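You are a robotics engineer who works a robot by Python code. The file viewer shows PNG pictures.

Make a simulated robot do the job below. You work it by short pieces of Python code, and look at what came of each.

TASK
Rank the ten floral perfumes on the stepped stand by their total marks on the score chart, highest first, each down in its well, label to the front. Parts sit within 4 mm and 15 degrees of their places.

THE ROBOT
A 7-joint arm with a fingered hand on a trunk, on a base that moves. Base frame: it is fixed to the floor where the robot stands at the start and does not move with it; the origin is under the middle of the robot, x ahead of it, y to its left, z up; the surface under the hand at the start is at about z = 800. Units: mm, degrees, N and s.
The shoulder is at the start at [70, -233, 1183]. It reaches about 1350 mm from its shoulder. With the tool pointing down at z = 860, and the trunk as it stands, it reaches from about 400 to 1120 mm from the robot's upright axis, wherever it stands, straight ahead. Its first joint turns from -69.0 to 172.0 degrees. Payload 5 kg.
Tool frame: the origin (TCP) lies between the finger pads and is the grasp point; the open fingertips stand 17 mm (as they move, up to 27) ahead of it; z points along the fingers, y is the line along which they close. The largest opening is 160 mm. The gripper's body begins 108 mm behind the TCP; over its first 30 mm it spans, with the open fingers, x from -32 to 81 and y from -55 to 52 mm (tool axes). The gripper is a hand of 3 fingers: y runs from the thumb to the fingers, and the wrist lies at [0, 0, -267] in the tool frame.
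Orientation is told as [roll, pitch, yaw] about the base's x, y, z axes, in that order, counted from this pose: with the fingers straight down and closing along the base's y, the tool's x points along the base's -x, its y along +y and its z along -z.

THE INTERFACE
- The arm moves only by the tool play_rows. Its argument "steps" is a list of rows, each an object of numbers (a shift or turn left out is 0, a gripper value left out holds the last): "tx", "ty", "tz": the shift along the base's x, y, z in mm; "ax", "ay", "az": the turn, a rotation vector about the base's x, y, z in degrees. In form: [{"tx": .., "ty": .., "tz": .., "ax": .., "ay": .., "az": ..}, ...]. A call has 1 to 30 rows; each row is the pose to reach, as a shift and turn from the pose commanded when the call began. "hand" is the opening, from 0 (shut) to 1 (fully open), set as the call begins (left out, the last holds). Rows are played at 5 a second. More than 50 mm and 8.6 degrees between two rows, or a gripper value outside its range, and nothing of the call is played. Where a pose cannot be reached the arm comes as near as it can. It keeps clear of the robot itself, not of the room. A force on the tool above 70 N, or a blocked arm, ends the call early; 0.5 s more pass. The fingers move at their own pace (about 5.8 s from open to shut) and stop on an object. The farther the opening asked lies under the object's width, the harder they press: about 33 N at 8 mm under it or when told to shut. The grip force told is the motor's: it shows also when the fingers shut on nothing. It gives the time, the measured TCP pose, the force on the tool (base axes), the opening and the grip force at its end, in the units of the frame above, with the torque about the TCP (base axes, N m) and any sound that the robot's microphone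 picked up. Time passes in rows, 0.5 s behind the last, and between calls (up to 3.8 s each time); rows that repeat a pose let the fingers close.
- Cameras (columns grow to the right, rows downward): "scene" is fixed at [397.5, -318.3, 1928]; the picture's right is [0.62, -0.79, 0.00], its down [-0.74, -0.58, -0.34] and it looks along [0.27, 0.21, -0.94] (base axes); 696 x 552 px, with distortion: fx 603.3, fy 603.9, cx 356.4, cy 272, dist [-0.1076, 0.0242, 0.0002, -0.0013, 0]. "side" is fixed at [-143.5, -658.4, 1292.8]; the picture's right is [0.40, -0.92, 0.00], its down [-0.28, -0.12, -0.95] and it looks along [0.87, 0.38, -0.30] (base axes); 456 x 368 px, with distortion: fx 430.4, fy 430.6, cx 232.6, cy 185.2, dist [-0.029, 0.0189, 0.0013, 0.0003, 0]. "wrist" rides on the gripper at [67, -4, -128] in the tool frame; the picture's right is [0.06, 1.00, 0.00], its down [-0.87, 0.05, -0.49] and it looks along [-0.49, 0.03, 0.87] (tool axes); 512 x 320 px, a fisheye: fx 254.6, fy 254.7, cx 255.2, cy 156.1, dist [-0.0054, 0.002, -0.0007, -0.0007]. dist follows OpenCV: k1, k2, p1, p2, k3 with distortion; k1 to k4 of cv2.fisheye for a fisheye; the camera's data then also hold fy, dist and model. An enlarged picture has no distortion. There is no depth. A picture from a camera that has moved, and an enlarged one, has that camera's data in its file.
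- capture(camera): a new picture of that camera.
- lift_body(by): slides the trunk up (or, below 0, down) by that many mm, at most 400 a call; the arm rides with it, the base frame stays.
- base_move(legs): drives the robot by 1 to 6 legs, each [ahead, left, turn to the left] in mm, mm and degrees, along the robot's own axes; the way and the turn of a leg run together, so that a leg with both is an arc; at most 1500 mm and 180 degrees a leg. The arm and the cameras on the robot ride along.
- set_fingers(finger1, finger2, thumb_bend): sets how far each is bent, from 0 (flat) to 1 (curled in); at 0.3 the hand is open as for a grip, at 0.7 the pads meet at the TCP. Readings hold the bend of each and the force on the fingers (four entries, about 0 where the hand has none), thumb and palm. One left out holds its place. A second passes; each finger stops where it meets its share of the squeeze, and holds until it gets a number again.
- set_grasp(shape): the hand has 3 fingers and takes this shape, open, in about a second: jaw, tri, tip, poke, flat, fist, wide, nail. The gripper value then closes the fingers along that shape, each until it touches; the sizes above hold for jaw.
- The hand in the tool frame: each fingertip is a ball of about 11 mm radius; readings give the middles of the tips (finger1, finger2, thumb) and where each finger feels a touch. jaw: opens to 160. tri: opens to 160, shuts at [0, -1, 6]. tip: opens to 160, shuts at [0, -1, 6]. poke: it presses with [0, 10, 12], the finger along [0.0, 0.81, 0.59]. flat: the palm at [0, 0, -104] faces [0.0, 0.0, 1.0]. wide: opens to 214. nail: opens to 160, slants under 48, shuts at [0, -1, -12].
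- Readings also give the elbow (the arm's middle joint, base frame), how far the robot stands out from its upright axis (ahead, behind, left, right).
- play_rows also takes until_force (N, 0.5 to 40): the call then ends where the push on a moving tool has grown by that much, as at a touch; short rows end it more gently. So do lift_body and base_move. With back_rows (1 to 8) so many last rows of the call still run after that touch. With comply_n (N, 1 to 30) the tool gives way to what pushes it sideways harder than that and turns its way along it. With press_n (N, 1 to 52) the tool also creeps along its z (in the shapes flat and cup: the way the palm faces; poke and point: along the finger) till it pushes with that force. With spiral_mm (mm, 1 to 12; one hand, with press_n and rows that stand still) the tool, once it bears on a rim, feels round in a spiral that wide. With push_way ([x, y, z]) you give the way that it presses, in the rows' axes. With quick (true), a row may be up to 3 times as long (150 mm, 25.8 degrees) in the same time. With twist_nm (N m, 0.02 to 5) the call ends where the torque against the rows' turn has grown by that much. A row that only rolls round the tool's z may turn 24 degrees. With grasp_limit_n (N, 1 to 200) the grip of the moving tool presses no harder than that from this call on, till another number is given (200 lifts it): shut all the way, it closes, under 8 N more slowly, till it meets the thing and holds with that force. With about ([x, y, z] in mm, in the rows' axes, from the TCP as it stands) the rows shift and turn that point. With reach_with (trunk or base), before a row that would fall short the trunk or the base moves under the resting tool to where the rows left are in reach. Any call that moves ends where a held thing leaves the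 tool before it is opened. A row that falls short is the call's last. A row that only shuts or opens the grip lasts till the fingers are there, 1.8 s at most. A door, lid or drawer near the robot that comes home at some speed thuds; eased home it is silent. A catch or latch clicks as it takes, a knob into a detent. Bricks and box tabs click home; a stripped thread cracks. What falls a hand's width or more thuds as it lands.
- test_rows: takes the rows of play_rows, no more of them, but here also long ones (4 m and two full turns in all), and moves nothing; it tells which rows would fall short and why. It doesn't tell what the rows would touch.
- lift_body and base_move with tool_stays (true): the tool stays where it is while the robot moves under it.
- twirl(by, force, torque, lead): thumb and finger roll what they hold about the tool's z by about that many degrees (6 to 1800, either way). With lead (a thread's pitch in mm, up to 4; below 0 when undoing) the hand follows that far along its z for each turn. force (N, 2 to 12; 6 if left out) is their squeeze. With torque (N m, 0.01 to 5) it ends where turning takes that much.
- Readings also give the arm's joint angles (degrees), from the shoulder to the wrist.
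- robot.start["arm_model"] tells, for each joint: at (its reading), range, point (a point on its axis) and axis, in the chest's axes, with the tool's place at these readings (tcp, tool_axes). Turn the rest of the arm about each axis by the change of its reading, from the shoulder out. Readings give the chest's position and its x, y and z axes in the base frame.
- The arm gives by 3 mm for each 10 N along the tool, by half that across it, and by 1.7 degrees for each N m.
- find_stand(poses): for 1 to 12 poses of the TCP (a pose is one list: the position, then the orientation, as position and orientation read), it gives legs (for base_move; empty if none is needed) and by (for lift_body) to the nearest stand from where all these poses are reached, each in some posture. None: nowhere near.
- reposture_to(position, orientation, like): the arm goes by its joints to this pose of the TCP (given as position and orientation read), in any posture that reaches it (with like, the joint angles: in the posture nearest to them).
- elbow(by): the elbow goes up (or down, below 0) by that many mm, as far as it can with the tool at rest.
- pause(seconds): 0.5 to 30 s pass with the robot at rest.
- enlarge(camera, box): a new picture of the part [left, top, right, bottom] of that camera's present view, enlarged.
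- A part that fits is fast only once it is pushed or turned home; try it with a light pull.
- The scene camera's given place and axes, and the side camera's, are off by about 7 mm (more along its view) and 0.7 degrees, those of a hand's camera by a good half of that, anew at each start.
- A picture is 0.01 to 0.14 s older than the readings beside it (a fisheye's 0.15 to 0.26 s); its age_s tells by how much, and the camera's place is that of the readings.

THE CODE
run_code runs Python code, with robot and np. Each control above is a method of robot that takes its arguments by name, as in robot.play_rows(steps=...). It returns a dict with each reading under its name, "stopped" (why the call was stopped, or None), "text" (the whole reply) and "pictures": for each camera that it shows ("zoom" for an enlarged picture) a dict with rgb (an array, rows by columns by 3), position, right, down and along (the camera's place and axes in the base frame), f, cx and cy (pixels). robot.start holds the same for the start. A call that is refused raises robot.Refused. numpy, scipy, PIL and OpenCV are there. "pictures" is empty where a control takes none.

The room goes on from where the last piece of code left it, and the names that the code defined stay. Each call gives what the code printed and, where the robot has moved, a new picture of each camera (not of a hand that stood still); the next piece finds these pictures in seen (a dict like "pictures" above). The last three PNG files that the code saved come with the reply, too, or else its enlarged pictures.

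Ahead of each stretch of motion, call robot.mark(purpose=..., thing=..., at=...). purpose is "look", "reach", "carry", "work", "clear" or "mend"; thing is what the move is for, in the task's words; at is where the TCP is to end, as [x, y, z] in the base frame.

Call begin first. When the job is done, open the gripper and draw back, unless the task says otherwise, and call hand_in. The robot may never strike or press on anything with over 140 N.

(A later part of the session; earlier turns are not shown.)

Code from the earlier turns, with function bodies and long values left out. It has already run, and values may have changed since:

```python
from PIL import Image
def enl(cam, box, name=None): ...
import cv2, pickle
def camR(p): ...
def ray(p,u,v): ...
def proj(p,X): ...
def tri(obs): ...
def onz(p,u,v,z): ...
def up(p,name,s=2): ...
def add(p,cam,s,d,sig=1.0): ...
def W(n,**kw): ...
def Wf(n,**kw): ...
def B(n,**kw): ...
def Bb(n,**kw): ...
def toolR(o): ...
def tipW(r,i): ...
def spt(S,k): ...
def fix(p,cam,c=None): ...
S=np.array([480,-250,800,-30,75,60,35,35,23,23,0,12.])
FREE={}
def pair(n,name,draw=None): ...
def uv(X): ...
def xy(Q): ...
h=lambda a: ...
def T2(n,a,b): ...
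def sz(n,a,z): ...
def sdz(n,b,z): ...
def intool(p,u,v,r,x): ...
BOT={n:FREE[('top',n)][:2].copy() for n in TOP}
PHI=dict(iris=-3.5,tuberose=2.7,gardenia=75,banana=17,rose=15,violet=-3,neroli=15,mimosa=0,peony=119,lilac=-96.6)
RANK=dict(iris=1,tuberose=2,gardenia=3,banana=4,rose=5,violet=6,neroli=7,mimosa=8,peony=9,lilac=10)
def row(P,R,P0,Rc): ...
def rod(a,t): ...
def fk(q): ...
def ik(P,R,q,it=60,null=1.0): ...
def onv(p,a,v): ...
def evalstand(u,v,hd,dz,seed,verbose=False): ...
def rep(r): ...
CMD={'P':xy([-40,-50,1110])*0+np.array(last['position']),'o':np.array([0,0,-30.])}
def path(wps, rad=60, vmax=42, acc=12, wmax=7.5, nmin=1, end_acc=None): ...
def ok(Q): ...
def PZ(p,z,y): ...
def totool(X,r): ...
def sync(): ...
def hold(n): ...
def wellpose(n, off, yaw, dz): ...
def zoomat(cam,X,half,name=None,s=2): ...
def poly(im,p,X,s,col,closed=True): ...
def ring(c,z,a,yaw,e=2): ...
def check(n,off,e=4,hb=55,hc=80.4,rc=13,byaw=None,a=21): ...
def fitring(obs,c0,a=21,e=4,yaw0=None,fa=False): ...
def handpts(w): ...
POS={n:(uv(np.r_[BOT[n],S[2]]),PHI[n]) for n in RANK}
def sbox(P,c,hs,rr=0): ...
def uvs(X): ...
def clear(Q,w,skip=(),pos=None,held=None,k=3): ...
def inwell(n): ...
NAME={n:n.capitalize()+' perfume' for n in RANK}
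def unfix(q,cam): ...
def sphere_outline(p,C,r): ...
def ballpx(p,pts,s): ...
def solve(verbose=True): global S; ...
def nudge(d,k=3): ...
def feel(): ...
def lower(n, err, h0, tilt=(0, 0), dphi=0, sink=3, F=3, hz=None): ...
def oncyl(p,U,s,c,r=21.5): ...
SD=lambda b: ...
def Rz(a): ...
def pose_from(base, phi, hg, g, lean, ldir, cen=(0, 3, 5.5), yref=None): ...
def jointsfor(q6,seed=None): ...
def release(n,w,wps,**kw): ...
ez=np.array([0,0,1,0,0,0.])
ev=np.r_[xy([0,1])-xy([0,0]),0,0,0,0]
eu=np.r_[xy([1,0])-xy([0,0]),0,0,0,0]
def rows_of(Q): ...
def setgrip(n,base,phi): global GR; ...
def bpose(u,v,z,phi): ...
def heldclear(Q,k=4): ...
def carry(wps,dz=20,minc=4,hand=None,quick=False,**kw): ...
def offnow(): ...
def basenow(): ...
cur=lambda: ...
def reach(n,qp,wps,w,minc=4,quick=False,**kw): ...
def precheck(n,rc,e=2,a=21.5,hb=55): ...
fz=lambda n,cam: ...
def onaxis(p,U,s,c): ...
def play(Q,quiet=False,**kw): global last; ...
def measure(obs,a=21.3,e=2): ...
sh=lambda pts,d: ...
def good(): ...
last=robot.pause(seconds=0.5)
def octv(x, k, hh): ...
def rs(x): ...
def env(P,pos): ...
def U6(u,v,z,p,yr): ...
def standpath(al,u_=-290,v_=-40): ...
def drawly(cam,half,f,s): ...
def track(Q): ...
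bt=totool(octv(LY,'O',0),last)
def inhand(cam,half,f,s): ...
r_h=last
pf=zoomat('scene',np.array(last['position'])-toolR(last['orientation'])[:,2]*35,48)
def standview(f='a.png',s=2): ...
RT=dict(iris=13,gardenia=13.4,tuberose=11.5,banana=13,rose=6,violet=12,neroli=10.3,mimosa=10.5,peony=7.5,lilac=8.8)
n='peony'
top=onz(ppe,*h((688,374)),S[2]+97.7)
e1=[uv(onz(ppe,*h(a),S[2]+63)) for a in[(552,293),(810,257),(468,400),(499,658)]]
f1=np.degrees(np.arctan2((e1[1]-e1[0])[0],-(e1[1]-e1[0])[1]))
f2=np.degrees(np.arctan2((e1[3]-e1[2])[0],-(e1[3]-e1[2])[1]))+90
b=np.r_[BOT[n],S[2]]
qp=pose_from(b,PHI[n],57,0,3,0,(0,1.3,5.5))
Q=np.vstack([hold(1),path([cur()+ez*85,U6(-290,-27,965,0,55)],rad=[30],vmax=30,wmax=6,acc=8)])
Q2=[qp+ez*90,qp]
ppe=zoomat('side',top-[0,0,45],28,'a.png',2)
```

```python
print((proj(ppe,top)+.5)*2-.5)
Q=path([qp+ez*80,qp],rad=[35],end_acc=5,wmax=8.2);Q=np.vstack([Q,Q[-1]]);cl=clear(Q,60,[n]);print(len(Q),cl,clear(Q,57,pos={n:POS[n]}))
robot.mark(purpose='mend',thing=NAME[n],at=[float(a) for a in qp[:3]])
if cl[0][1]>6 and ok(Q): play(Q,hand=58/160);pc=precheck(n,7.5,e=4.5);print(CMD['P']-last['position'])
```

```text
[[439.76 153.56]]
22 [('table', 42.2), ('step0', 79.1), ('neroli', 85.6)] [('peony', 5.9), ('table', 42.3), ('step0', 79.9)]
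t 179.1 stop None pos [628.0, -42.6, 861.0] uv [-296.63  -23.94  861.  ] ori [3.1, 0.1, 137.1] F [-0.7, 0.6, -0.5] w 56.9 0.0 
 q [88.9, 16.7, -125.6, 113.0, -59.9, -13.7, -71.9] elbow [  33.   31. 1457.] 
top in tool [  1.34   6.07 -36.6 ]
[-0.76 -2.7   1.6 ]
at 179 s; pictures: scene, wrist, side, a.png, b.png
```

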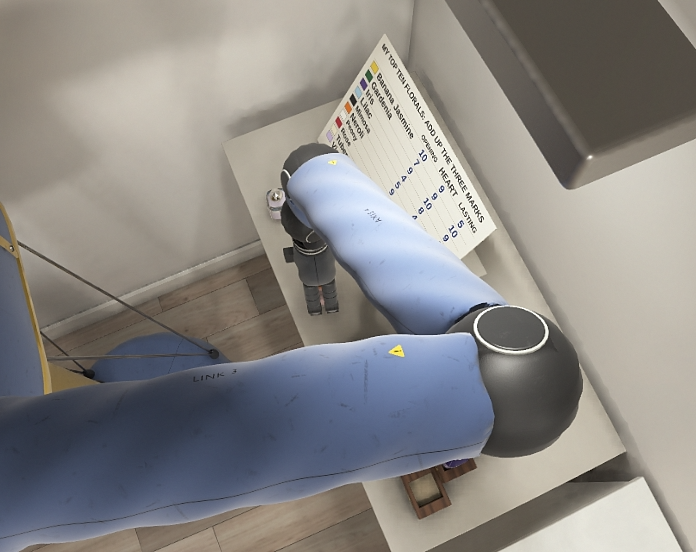

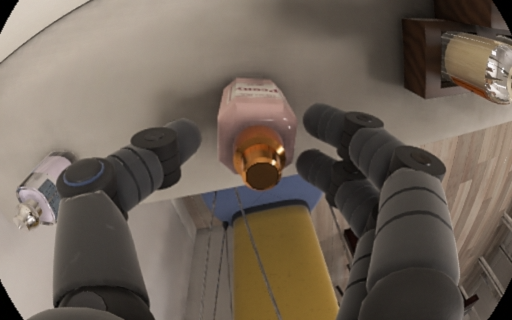

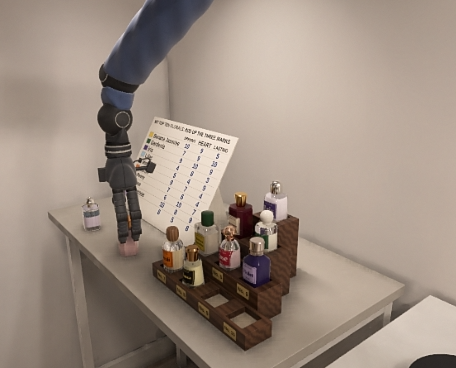

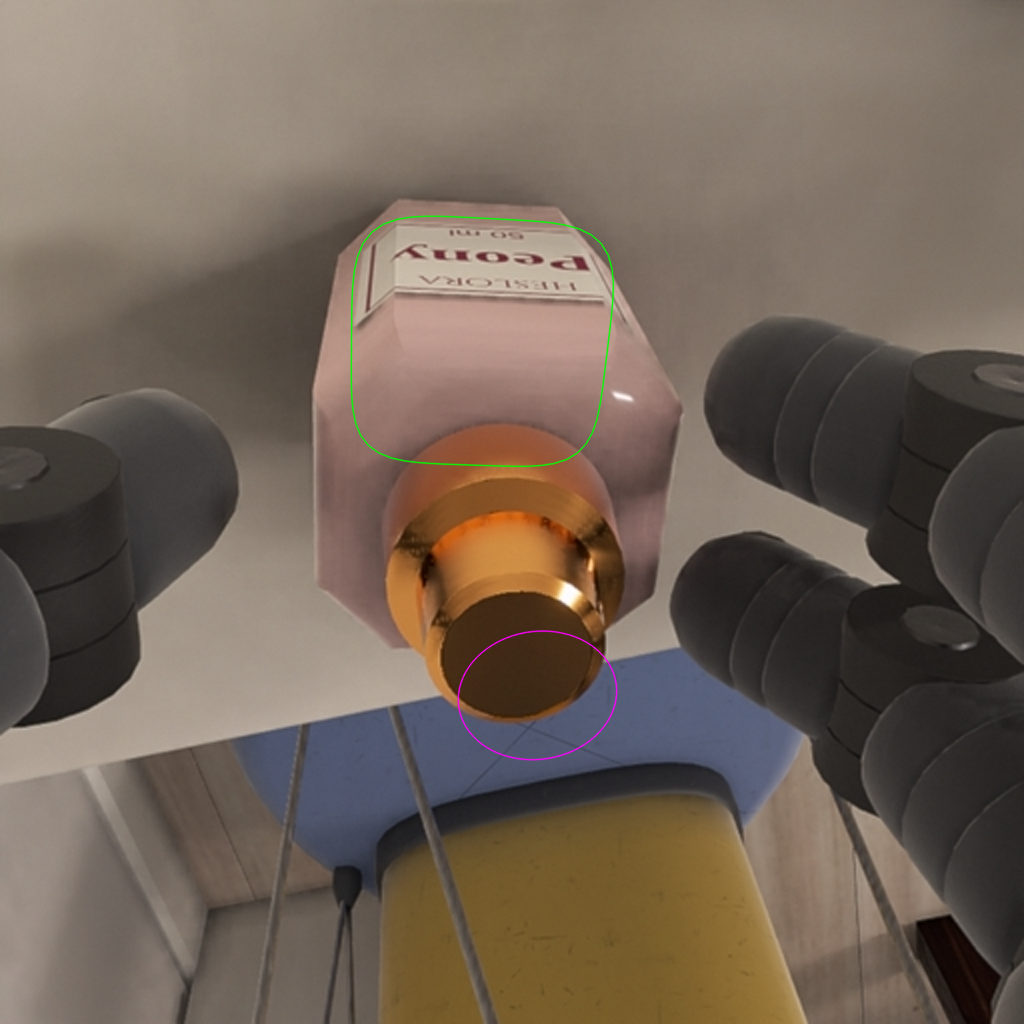

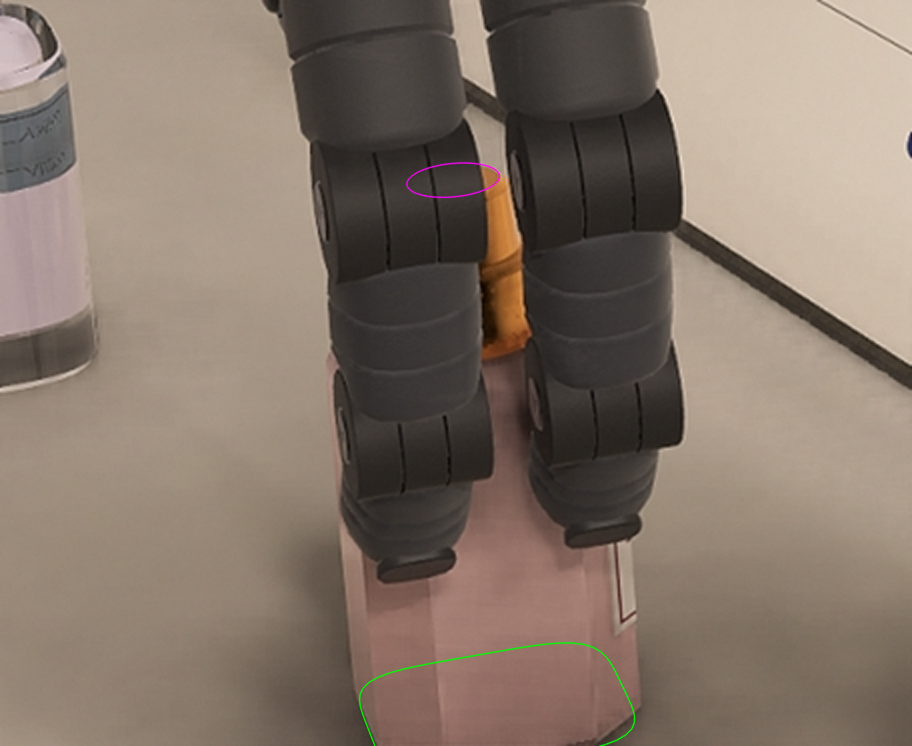

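```python
play(nudge([2.0,1.5,-1],6),hand=35/160,grasp_limit_n=16);feel()
pc=precheck(n,7.5,e=4.5);print(CMD['P']-last['position'])
```

```text
t 180.5 stop None pos [629.0, -45.8, 861.8] uv [-294.27  -21.56  861.8 ] ori [3.0, 0.3, 137.1] F [-0.2, -0.3, 0.0] w 39.7 15.8 
 q [89.1, 17.0, -125.6, 113.0, -59.9, -13.7, -72.2] elbow [  38.   31. 1460.] 
tips [[14.9, 30.1, 6.1], [-15.1, 31.7, 5.8], [-0.1, -29.7, 3.7]] touch [[11.5, 22.4, 5.2], [-13.1, 23.3, 6.4], [0.6, -20.3, 4.6]] ff [6.4, 7.4, 0.1, 0.0, 14.1, 0.0]
top in tool [ -1.45   4.3  -35.91]
[-1.29 -1.92  1.88]
at 181 s; pictures: scene, wrist, side, a.png, b.png
```

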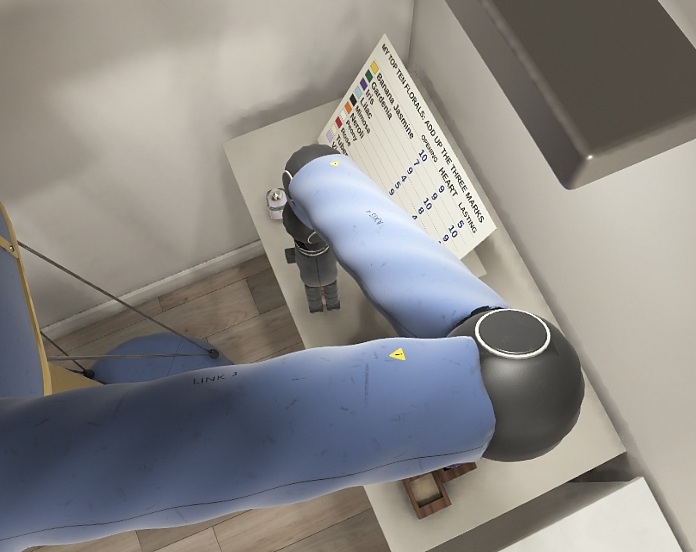

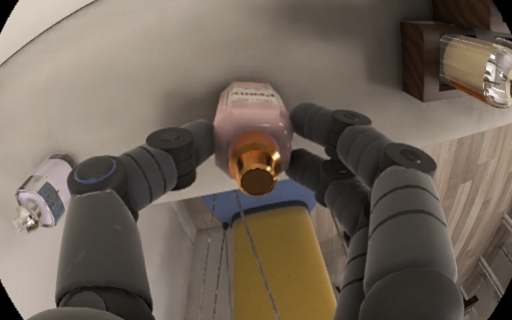

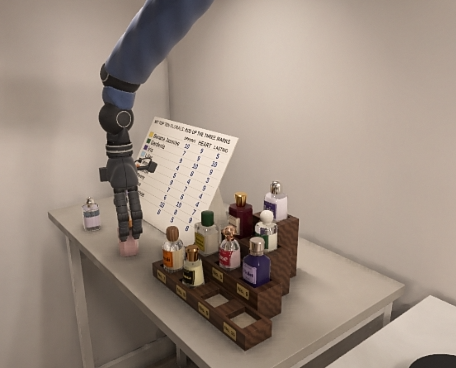

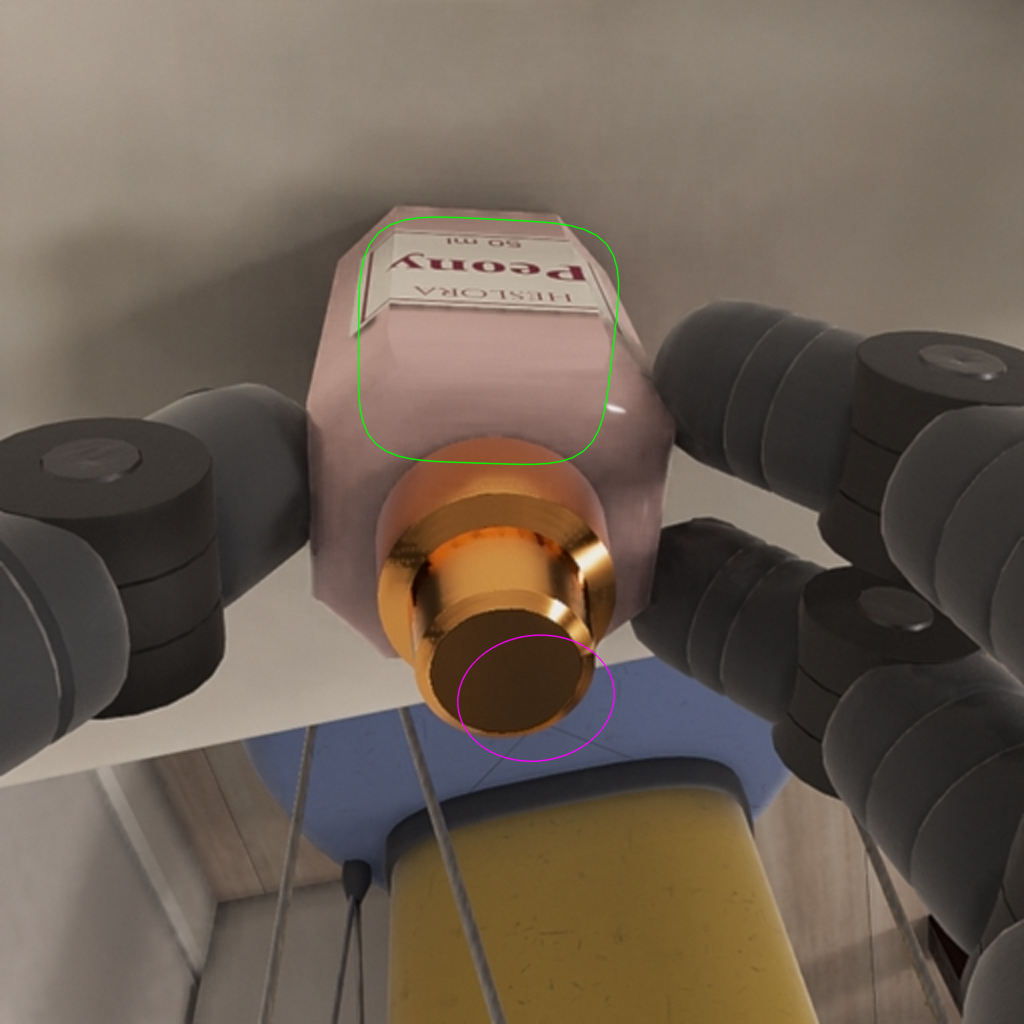

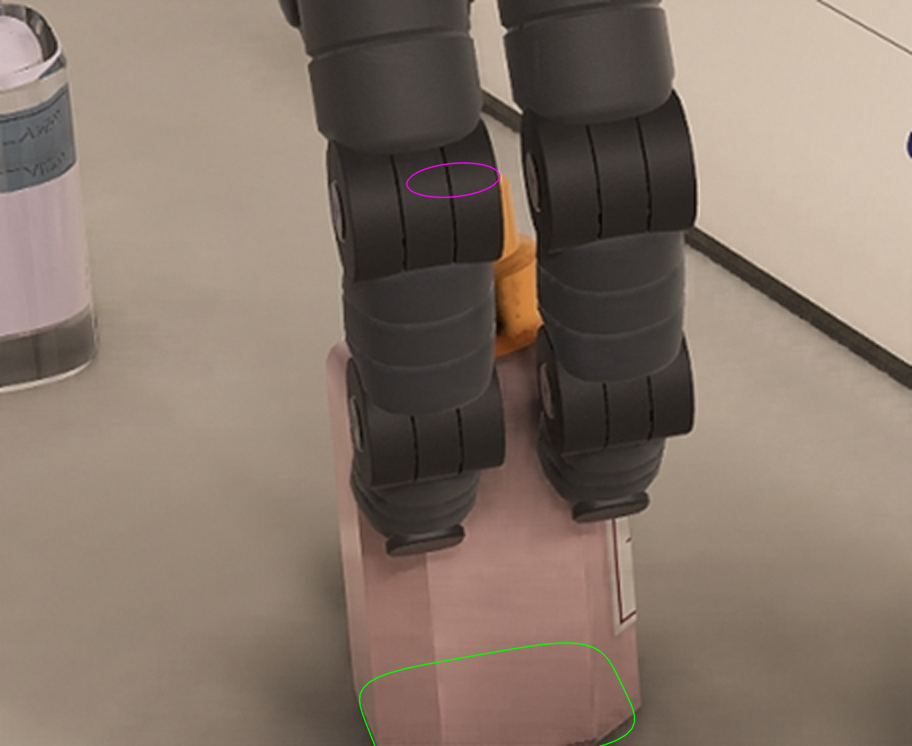

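```python
CMD['P']+=0.7*(np.array(last['position'])-CMD['P'])
setgrip(n,b+toolR(last['orientation'])@np.array([0.7,-1.5,0]),PHI[n])
if carry([(-290,-24,920,150),(-150,-36,944,62),(28,-30,940,2),(41,-2,875,0)],rad=[50,60,40,20],vmax=42,wmax=8.3,acc=10,minc=3):
    ck=check(n,offnow(),e=4.5,hb=63,hc=97.7,rc=7.5,a=21.7)
```

```text
29 [('mimosa', 8.6), ('rose', 10.5), ('violet', 22.1), ('step1', 23.0)] [('step0', 7.9), ('step1', 8.9), ('violet', 21.4), ('neroli', 23.6)]
t 186.6 stop None pos [490.2, -350.1, 901.2] uv [ 39.62  -2.1  901.2 ] ori [2.9, 0.6, -27.4] F [0.3, -0.4, -2.8] w 39.4 16.3 
 q [90.8, 59.2, -121.9, 116.4, -59.4, -11.1, 52.9] elbow [ 370. -200. 1472.] 
tips [[14.9, 30.1, 6.1], [-15.1, 31.7, 5.8], [-0.1, -29.7, 3.7]] touch [[12.1, 23.2, 6.7], [-14.2, 23.2, 6.3], [0.1, -20.9, 5.3]] ff [6.6, 7.4, 0.0, 0.1, 14.3, 0.0]
base vs well floor [-0.19 -1.5  20.21]
at 187 s; pictures: scene, wrist, side, a.png, b.png, c.png
```

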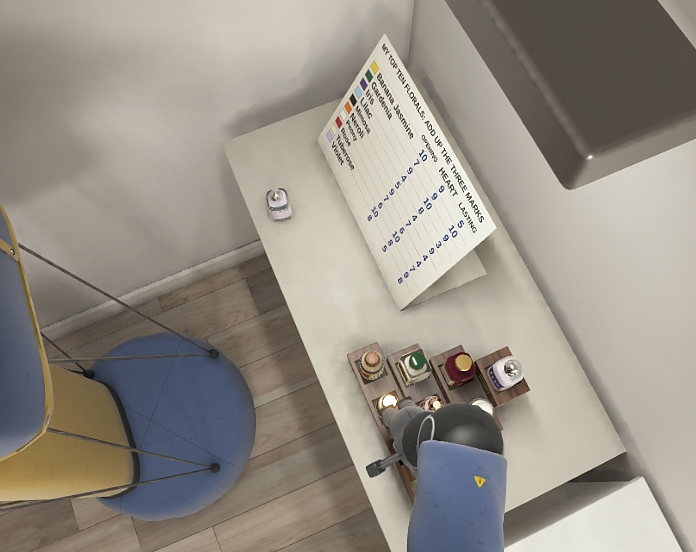

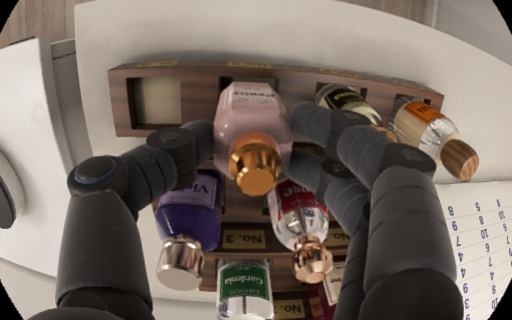

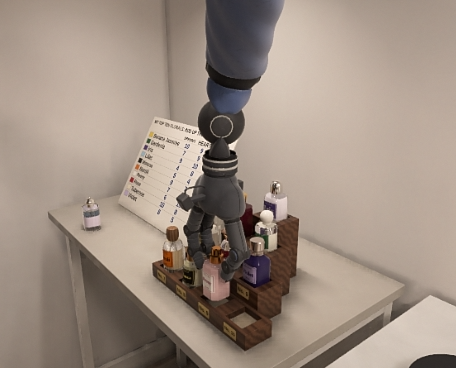

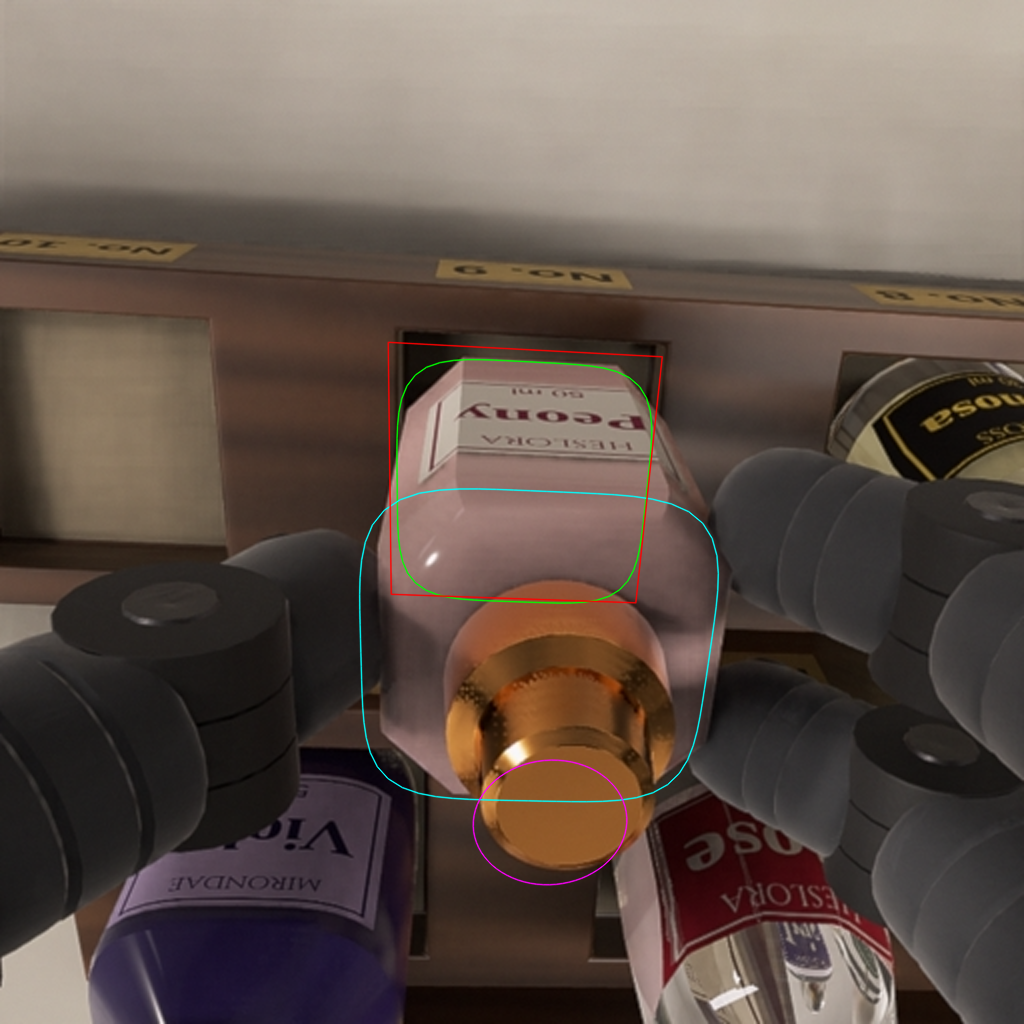

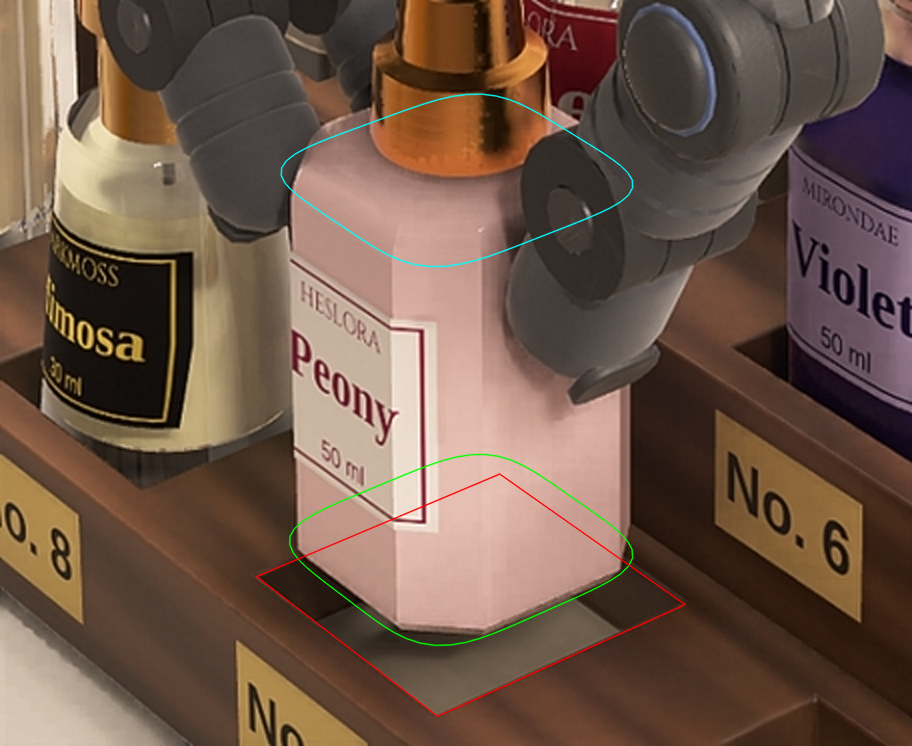

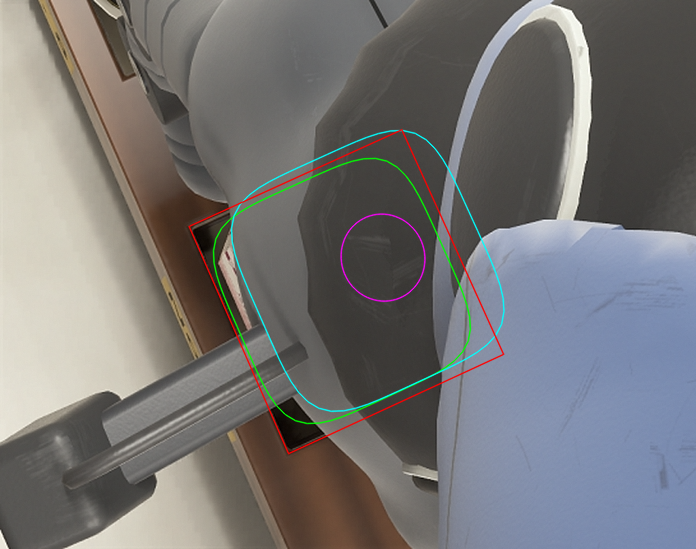

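```python
lower(n,(-0.6,0.3),20)
zoomat('side',spt(S,('f',9,'C'))+[0,0,50],34,'a.png');
```

```text
t 188.9 stop stopped in row 9: the force on the tool changed by as much as was asked; the commanded pose now lies on the row's line, as far along as the tool got pos [489.5, -352.0, 883.2] uv [ 41.63  -1.83 883.2 ] ori [2.9, 0.6, -27.4] F [-0.3, -1.0, -0.9] w 39.4 16.1 
 q [89.0, 58.9, -121.9, 115.2, -58.0, -12.0, 51.8] elbow [ 367. -198. 1459.] 
base height over floor 2.0 xy err [1.41 0.57]
tips [[14.9, 30.1, 6.1], [-15.1, 31.7, 5.8], [-0.1, -29.7, 3.7]] touch [[12.0, 23.0, 6.4], [-14.0, 23.1, 6.5], [0.4, -21.2, 5.1]] ff [6.7, 7.7, 0.0, 0.0, 14.7, 0.0]
at 189 s; pictures: scene, wrist, side, a.png
```

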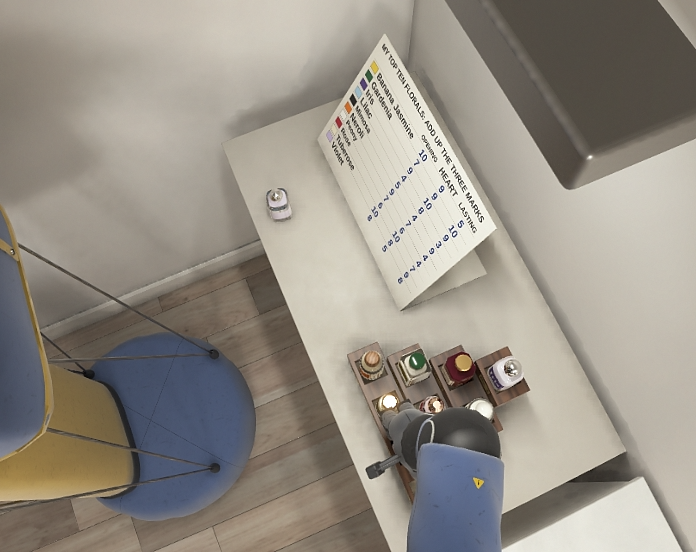

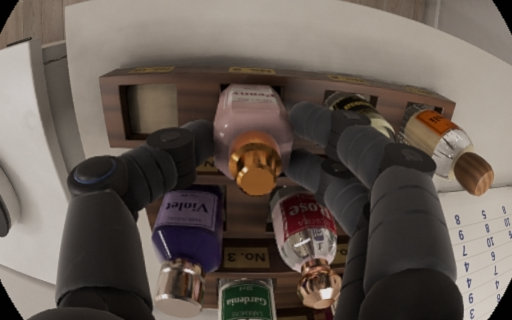

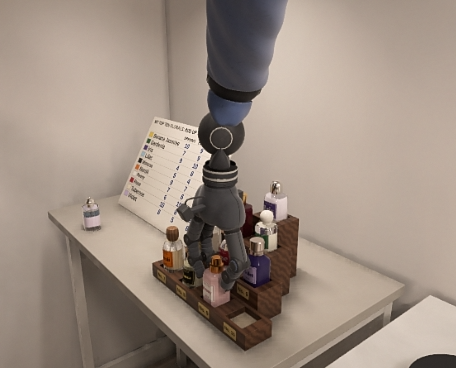

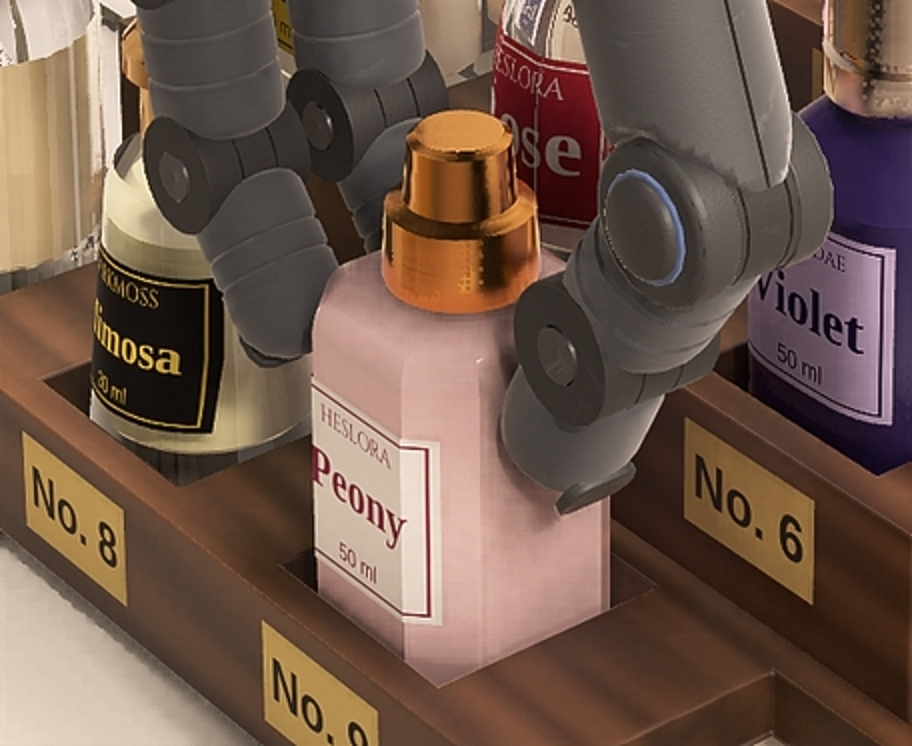

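```python
POS[n]=inwell(n);Q=np.vstack([hold(1),path([cur()+ez*72],acc=10)])
robot.mark(purpose='clear',thing=NAME[n],at=[float(a) for a in Q[-1][:3]]);play(Q,hand=49.5/160);print(CMD['P']-last['position'])
n='lilac';pl=zoomat('side',FREE[('top',n)]-[0,0,20],13,'a.png',2);pls=zoomat('scene',FREE[('top',n)]-[0,0,40],22,'b.png',1)
zoomat('side',spt(S,('f',9,'C'))+[0,0,50],40,'c.png');
```

```text
t 191.3 stop None pos [490.3, -352.2, 955.3] uv [ 41.43  -1.03 955.3 ] ori [3.0, 0.5, -27.4] F [-0.5, 0.3, 0.4] w 48.8 0.0 
 q [95.1, 61.1, -120.3, 119.8, -64.0, -8.5, 54.9] elbow [ 378. -214. 1494.] 
[ 0.25  0.9  -0.1 ]
at 191 s; pictures: scene, wrist, side, a.png, b.png, c.png
```

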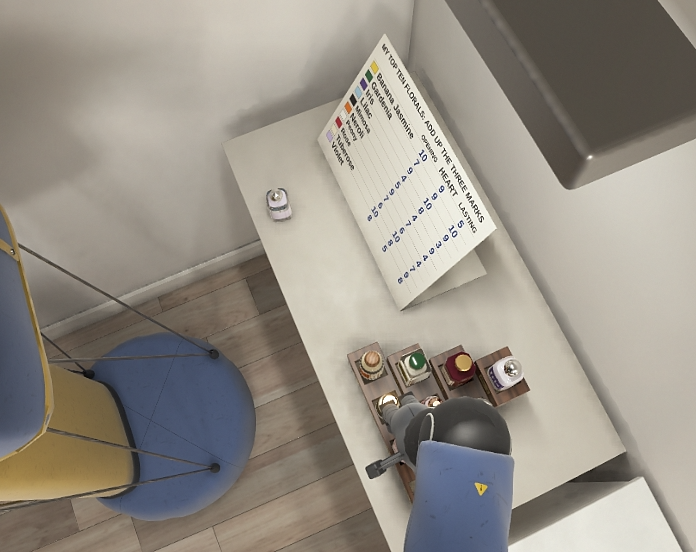

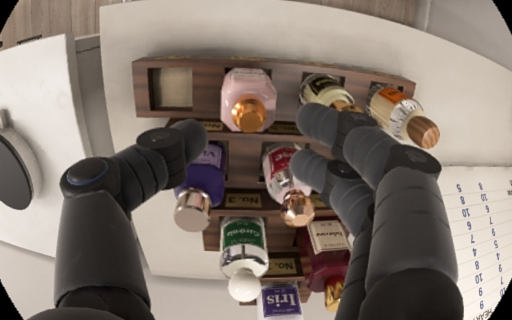

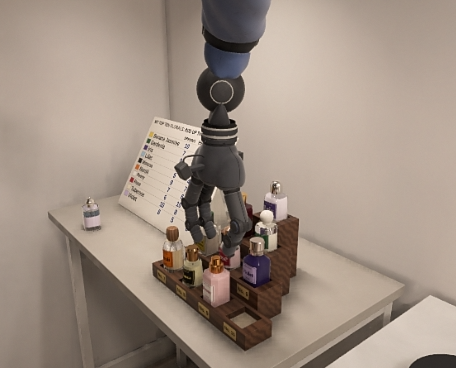

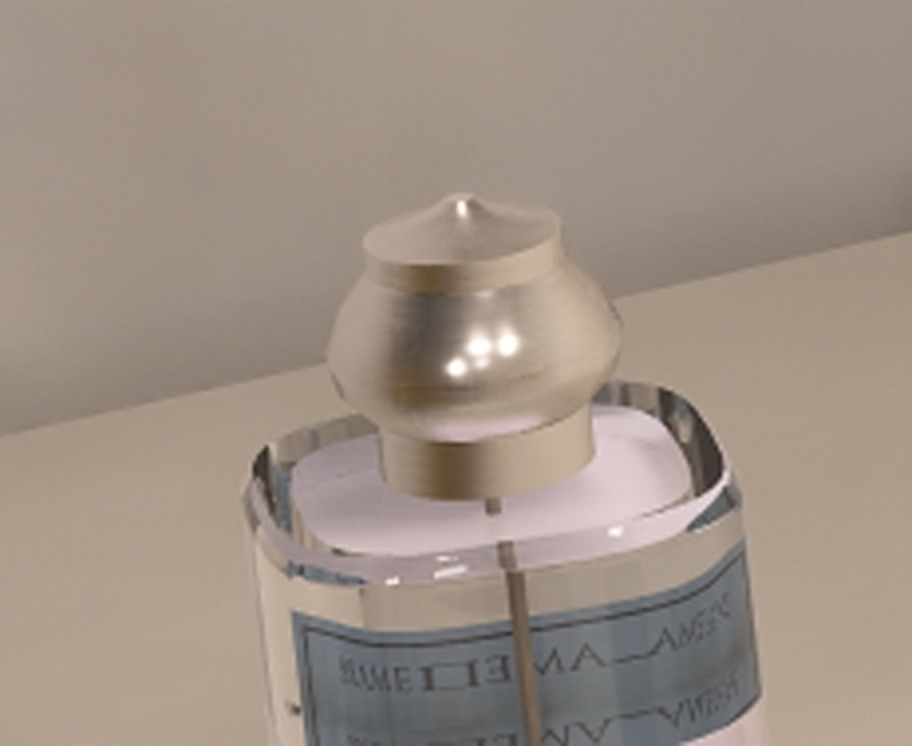

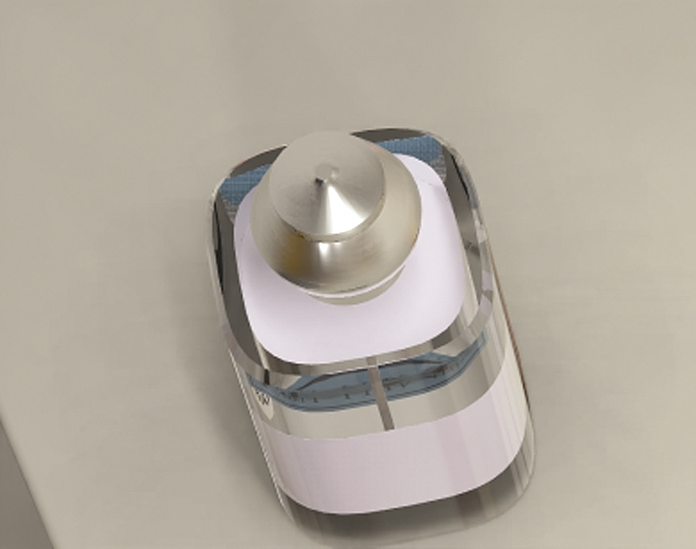

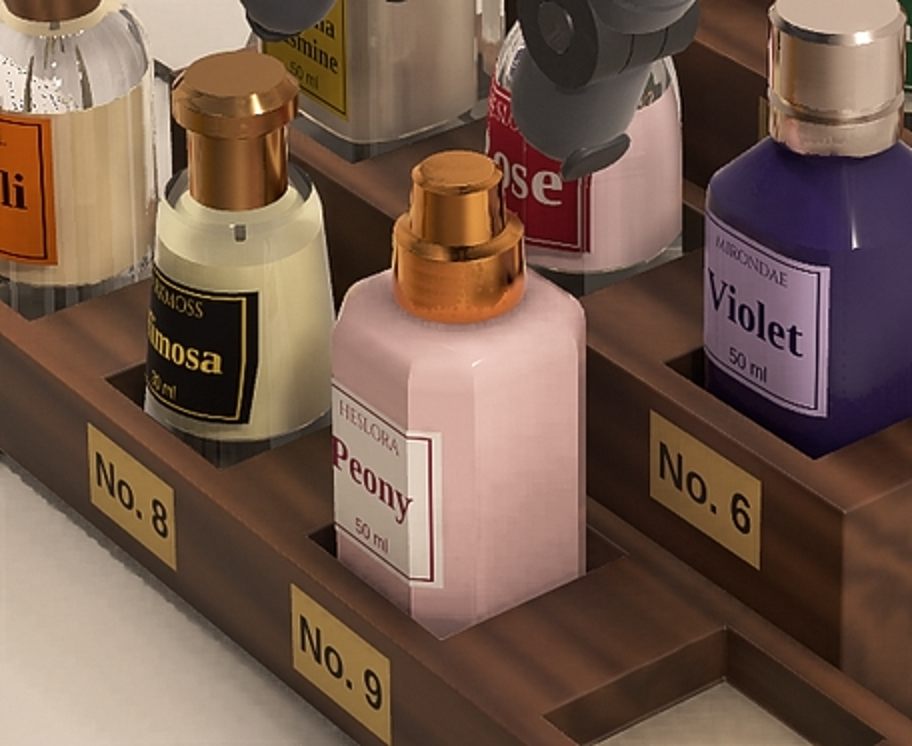

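```python
prof=[onaxis(pl,a,2,BOT[n]) for a in[(363,243),(560,217),(328,362),(622,322),(378,430),(589,402),(383,470),(594,445),(252,470),(730,440)]];print(prof)
hw=(prof[2][1]+prof[3][1])/2
e1=[uv(onz(pls,*a,S[2]+62)) for a in[(315,377),(420,357),(208,240),(221,310)]]
print(np.degrees(np.arctan2((e1[1]-e1[0])[0],-(e1[1]-e1[0])[1]))-270,hw)
CMD['P']+=0.5*(np.array(last['position'])-CMD['P'])
b=np.r_[BOT[n],S[2]];qp=pose_from(b,PHI[n],hw-1.0,62,0,0,(0.9,4.2,5.3))
if reach(n,qp,[cur()+ez*22-eu*50-ev*30,qp+ez*85],37,rad=[35,50],vmax=46): pc=precheck(n,1.5,e=4);print(CMD['P']-last['position'],totool(b+[0,0,hw],last))
```

```text
[(9.2, 87.7), (8.7, 88.2), (13.5, 76.3), (13.3, 77.0), (9.7, 68.9), (9.6, 69.3), (9.6, 64.8), (9.6, 64.9), (21.3, 66.4), (22.0, 63.9)]
-101.60348995414364 76.65
20 [('peony', 24.8), ('rose', 27.0), ('neroli', 39.8), ('violet', 40.1), ('mimosa', 42.6)] [('lilac', -0.2), ('table', 62.9)]
t 195.5 stop None pos [705.5, 134.8, 880.4] uv [-489.69  -38.3   880.4 ] ori [0.0, 0.2, -62.1] F [-0.5, -0.4, -0.6] w 37.0 0.0 
 q [84.1, 2.3, -114.7, 104.0, -67.0, -11.7, 134.8] elbow [-110.   41. 1412.] 
top in tool [  0.37   3.07 -11.3 ]
[-0.75 -1.01  0.73] [0.32 3.07 3.57]
at 196 s; pictures: scene, wrist, side, a.png, b.png
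```

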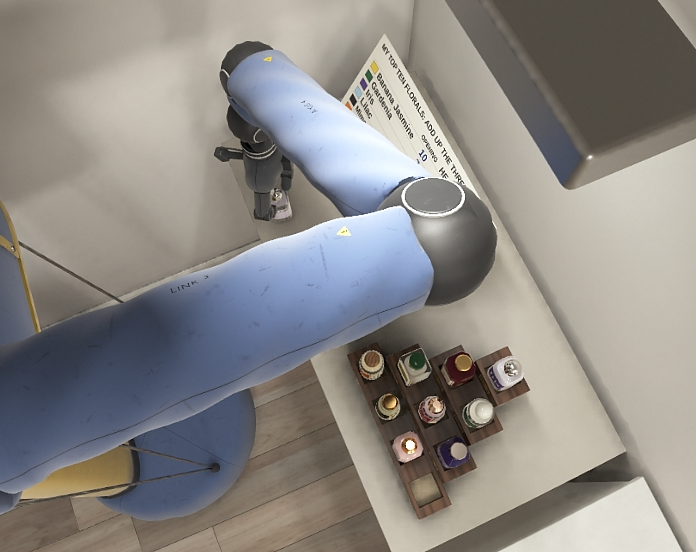

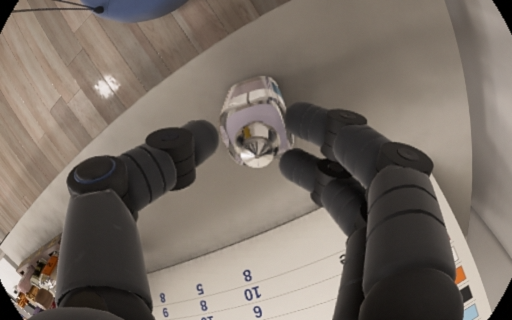

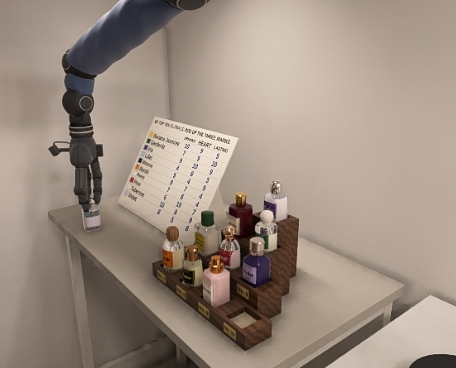

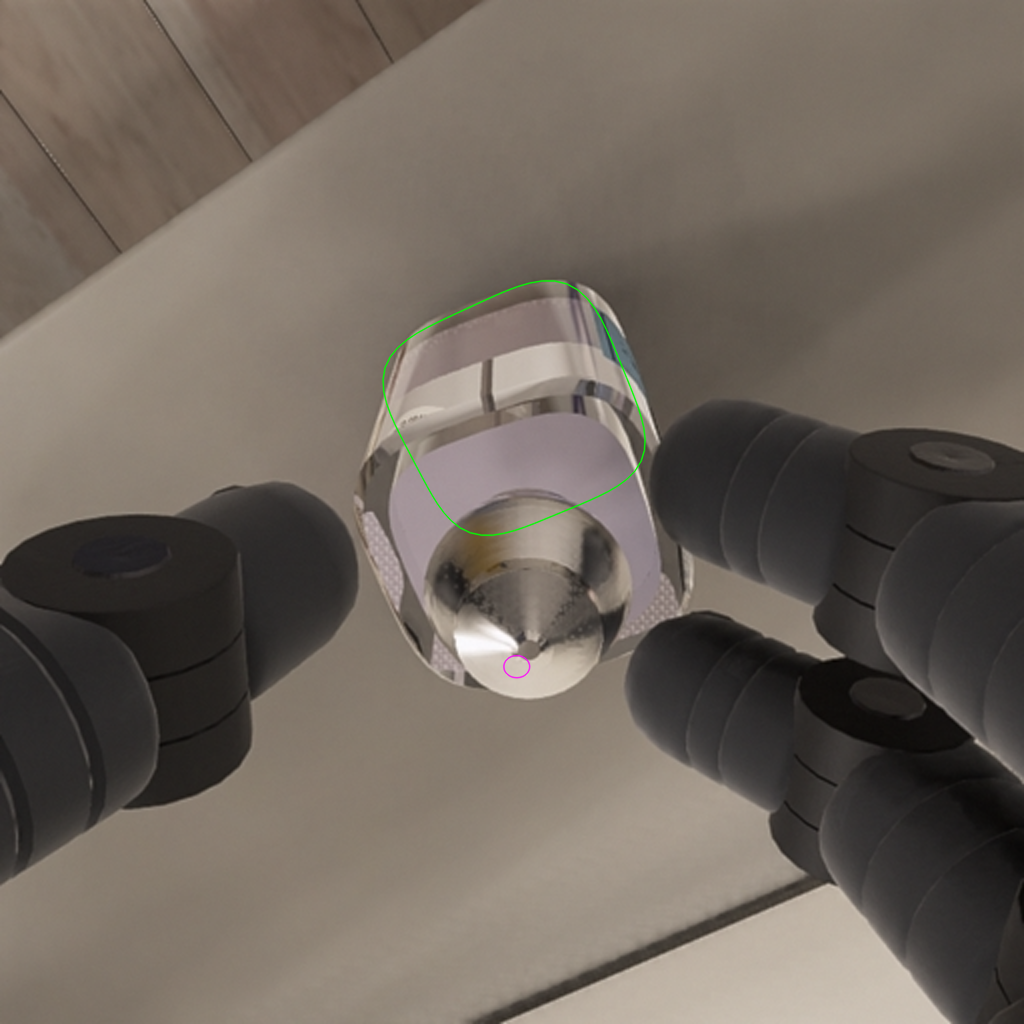

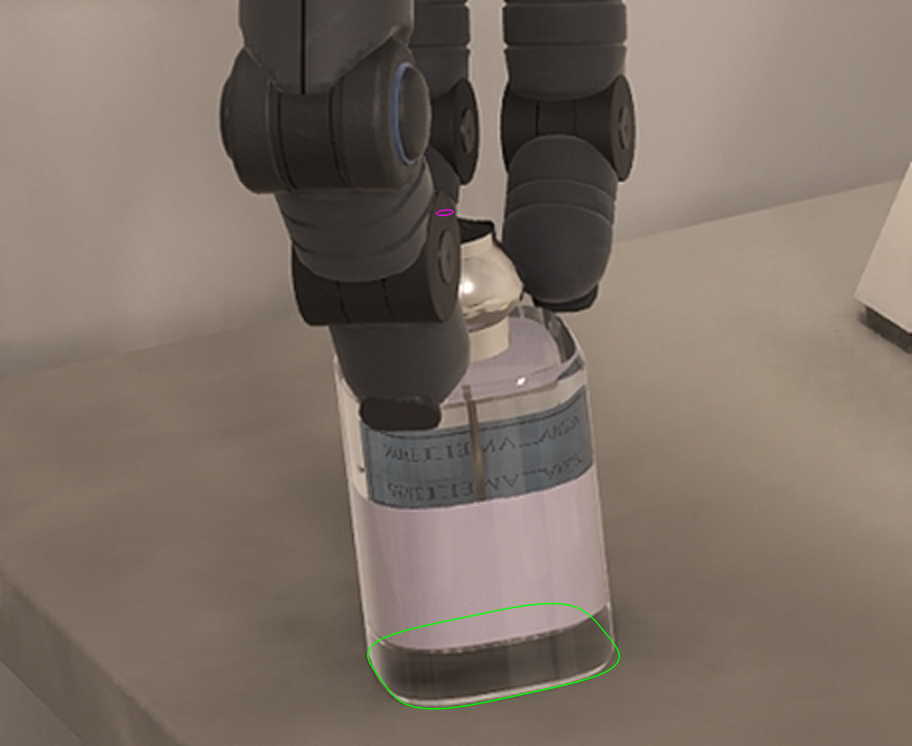

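```python
PHI[n]=-100.3;POS[n]=(uv(b),PHI[n])
play(nudge([0,0.3,-0.7],6),hand=9/160,grasp_limit_n=13);feel()
pc=precheck(n,1.5,e=4);print(CMD['P']-last['position'],totool(b+[0,0,hw],last),last.get('mean force'))
```

```text
t 198.3 stop None pos [705.4, 135.5, 882.8] uv [-490.26  -38.72  882.8 ] ori [0.0, 0.2, -62.1] F [-0.6, -0.8, 3.1] w 20.7 10.4 
 q [84.2, 2.3, -114.6, 104.0, -67.1, -11.7, 134.8] elbow [-110.   41. 1412.] 
tips [[14.4, 18.8, 4.7], [-14.9, 18.1, 5.0], [0.3, -20.2, 4.2]] touch [[10.0, 12.4, 5.3], [-8.7, 13.8, 4.6], [1.2, -10.0, 4.9]] ff [3.6, 2.8, 0.0, 0.0, 7.0, 0.0]
top in tool [-0.3   2.83 -8.9 ]
[-0.38 -1.57 -0.97] [-0.36  2.83  5.97] [-0.46, -0.78, 0.7]
at 198 s; pictures: scene, wrist, side, a.png, b.png
```

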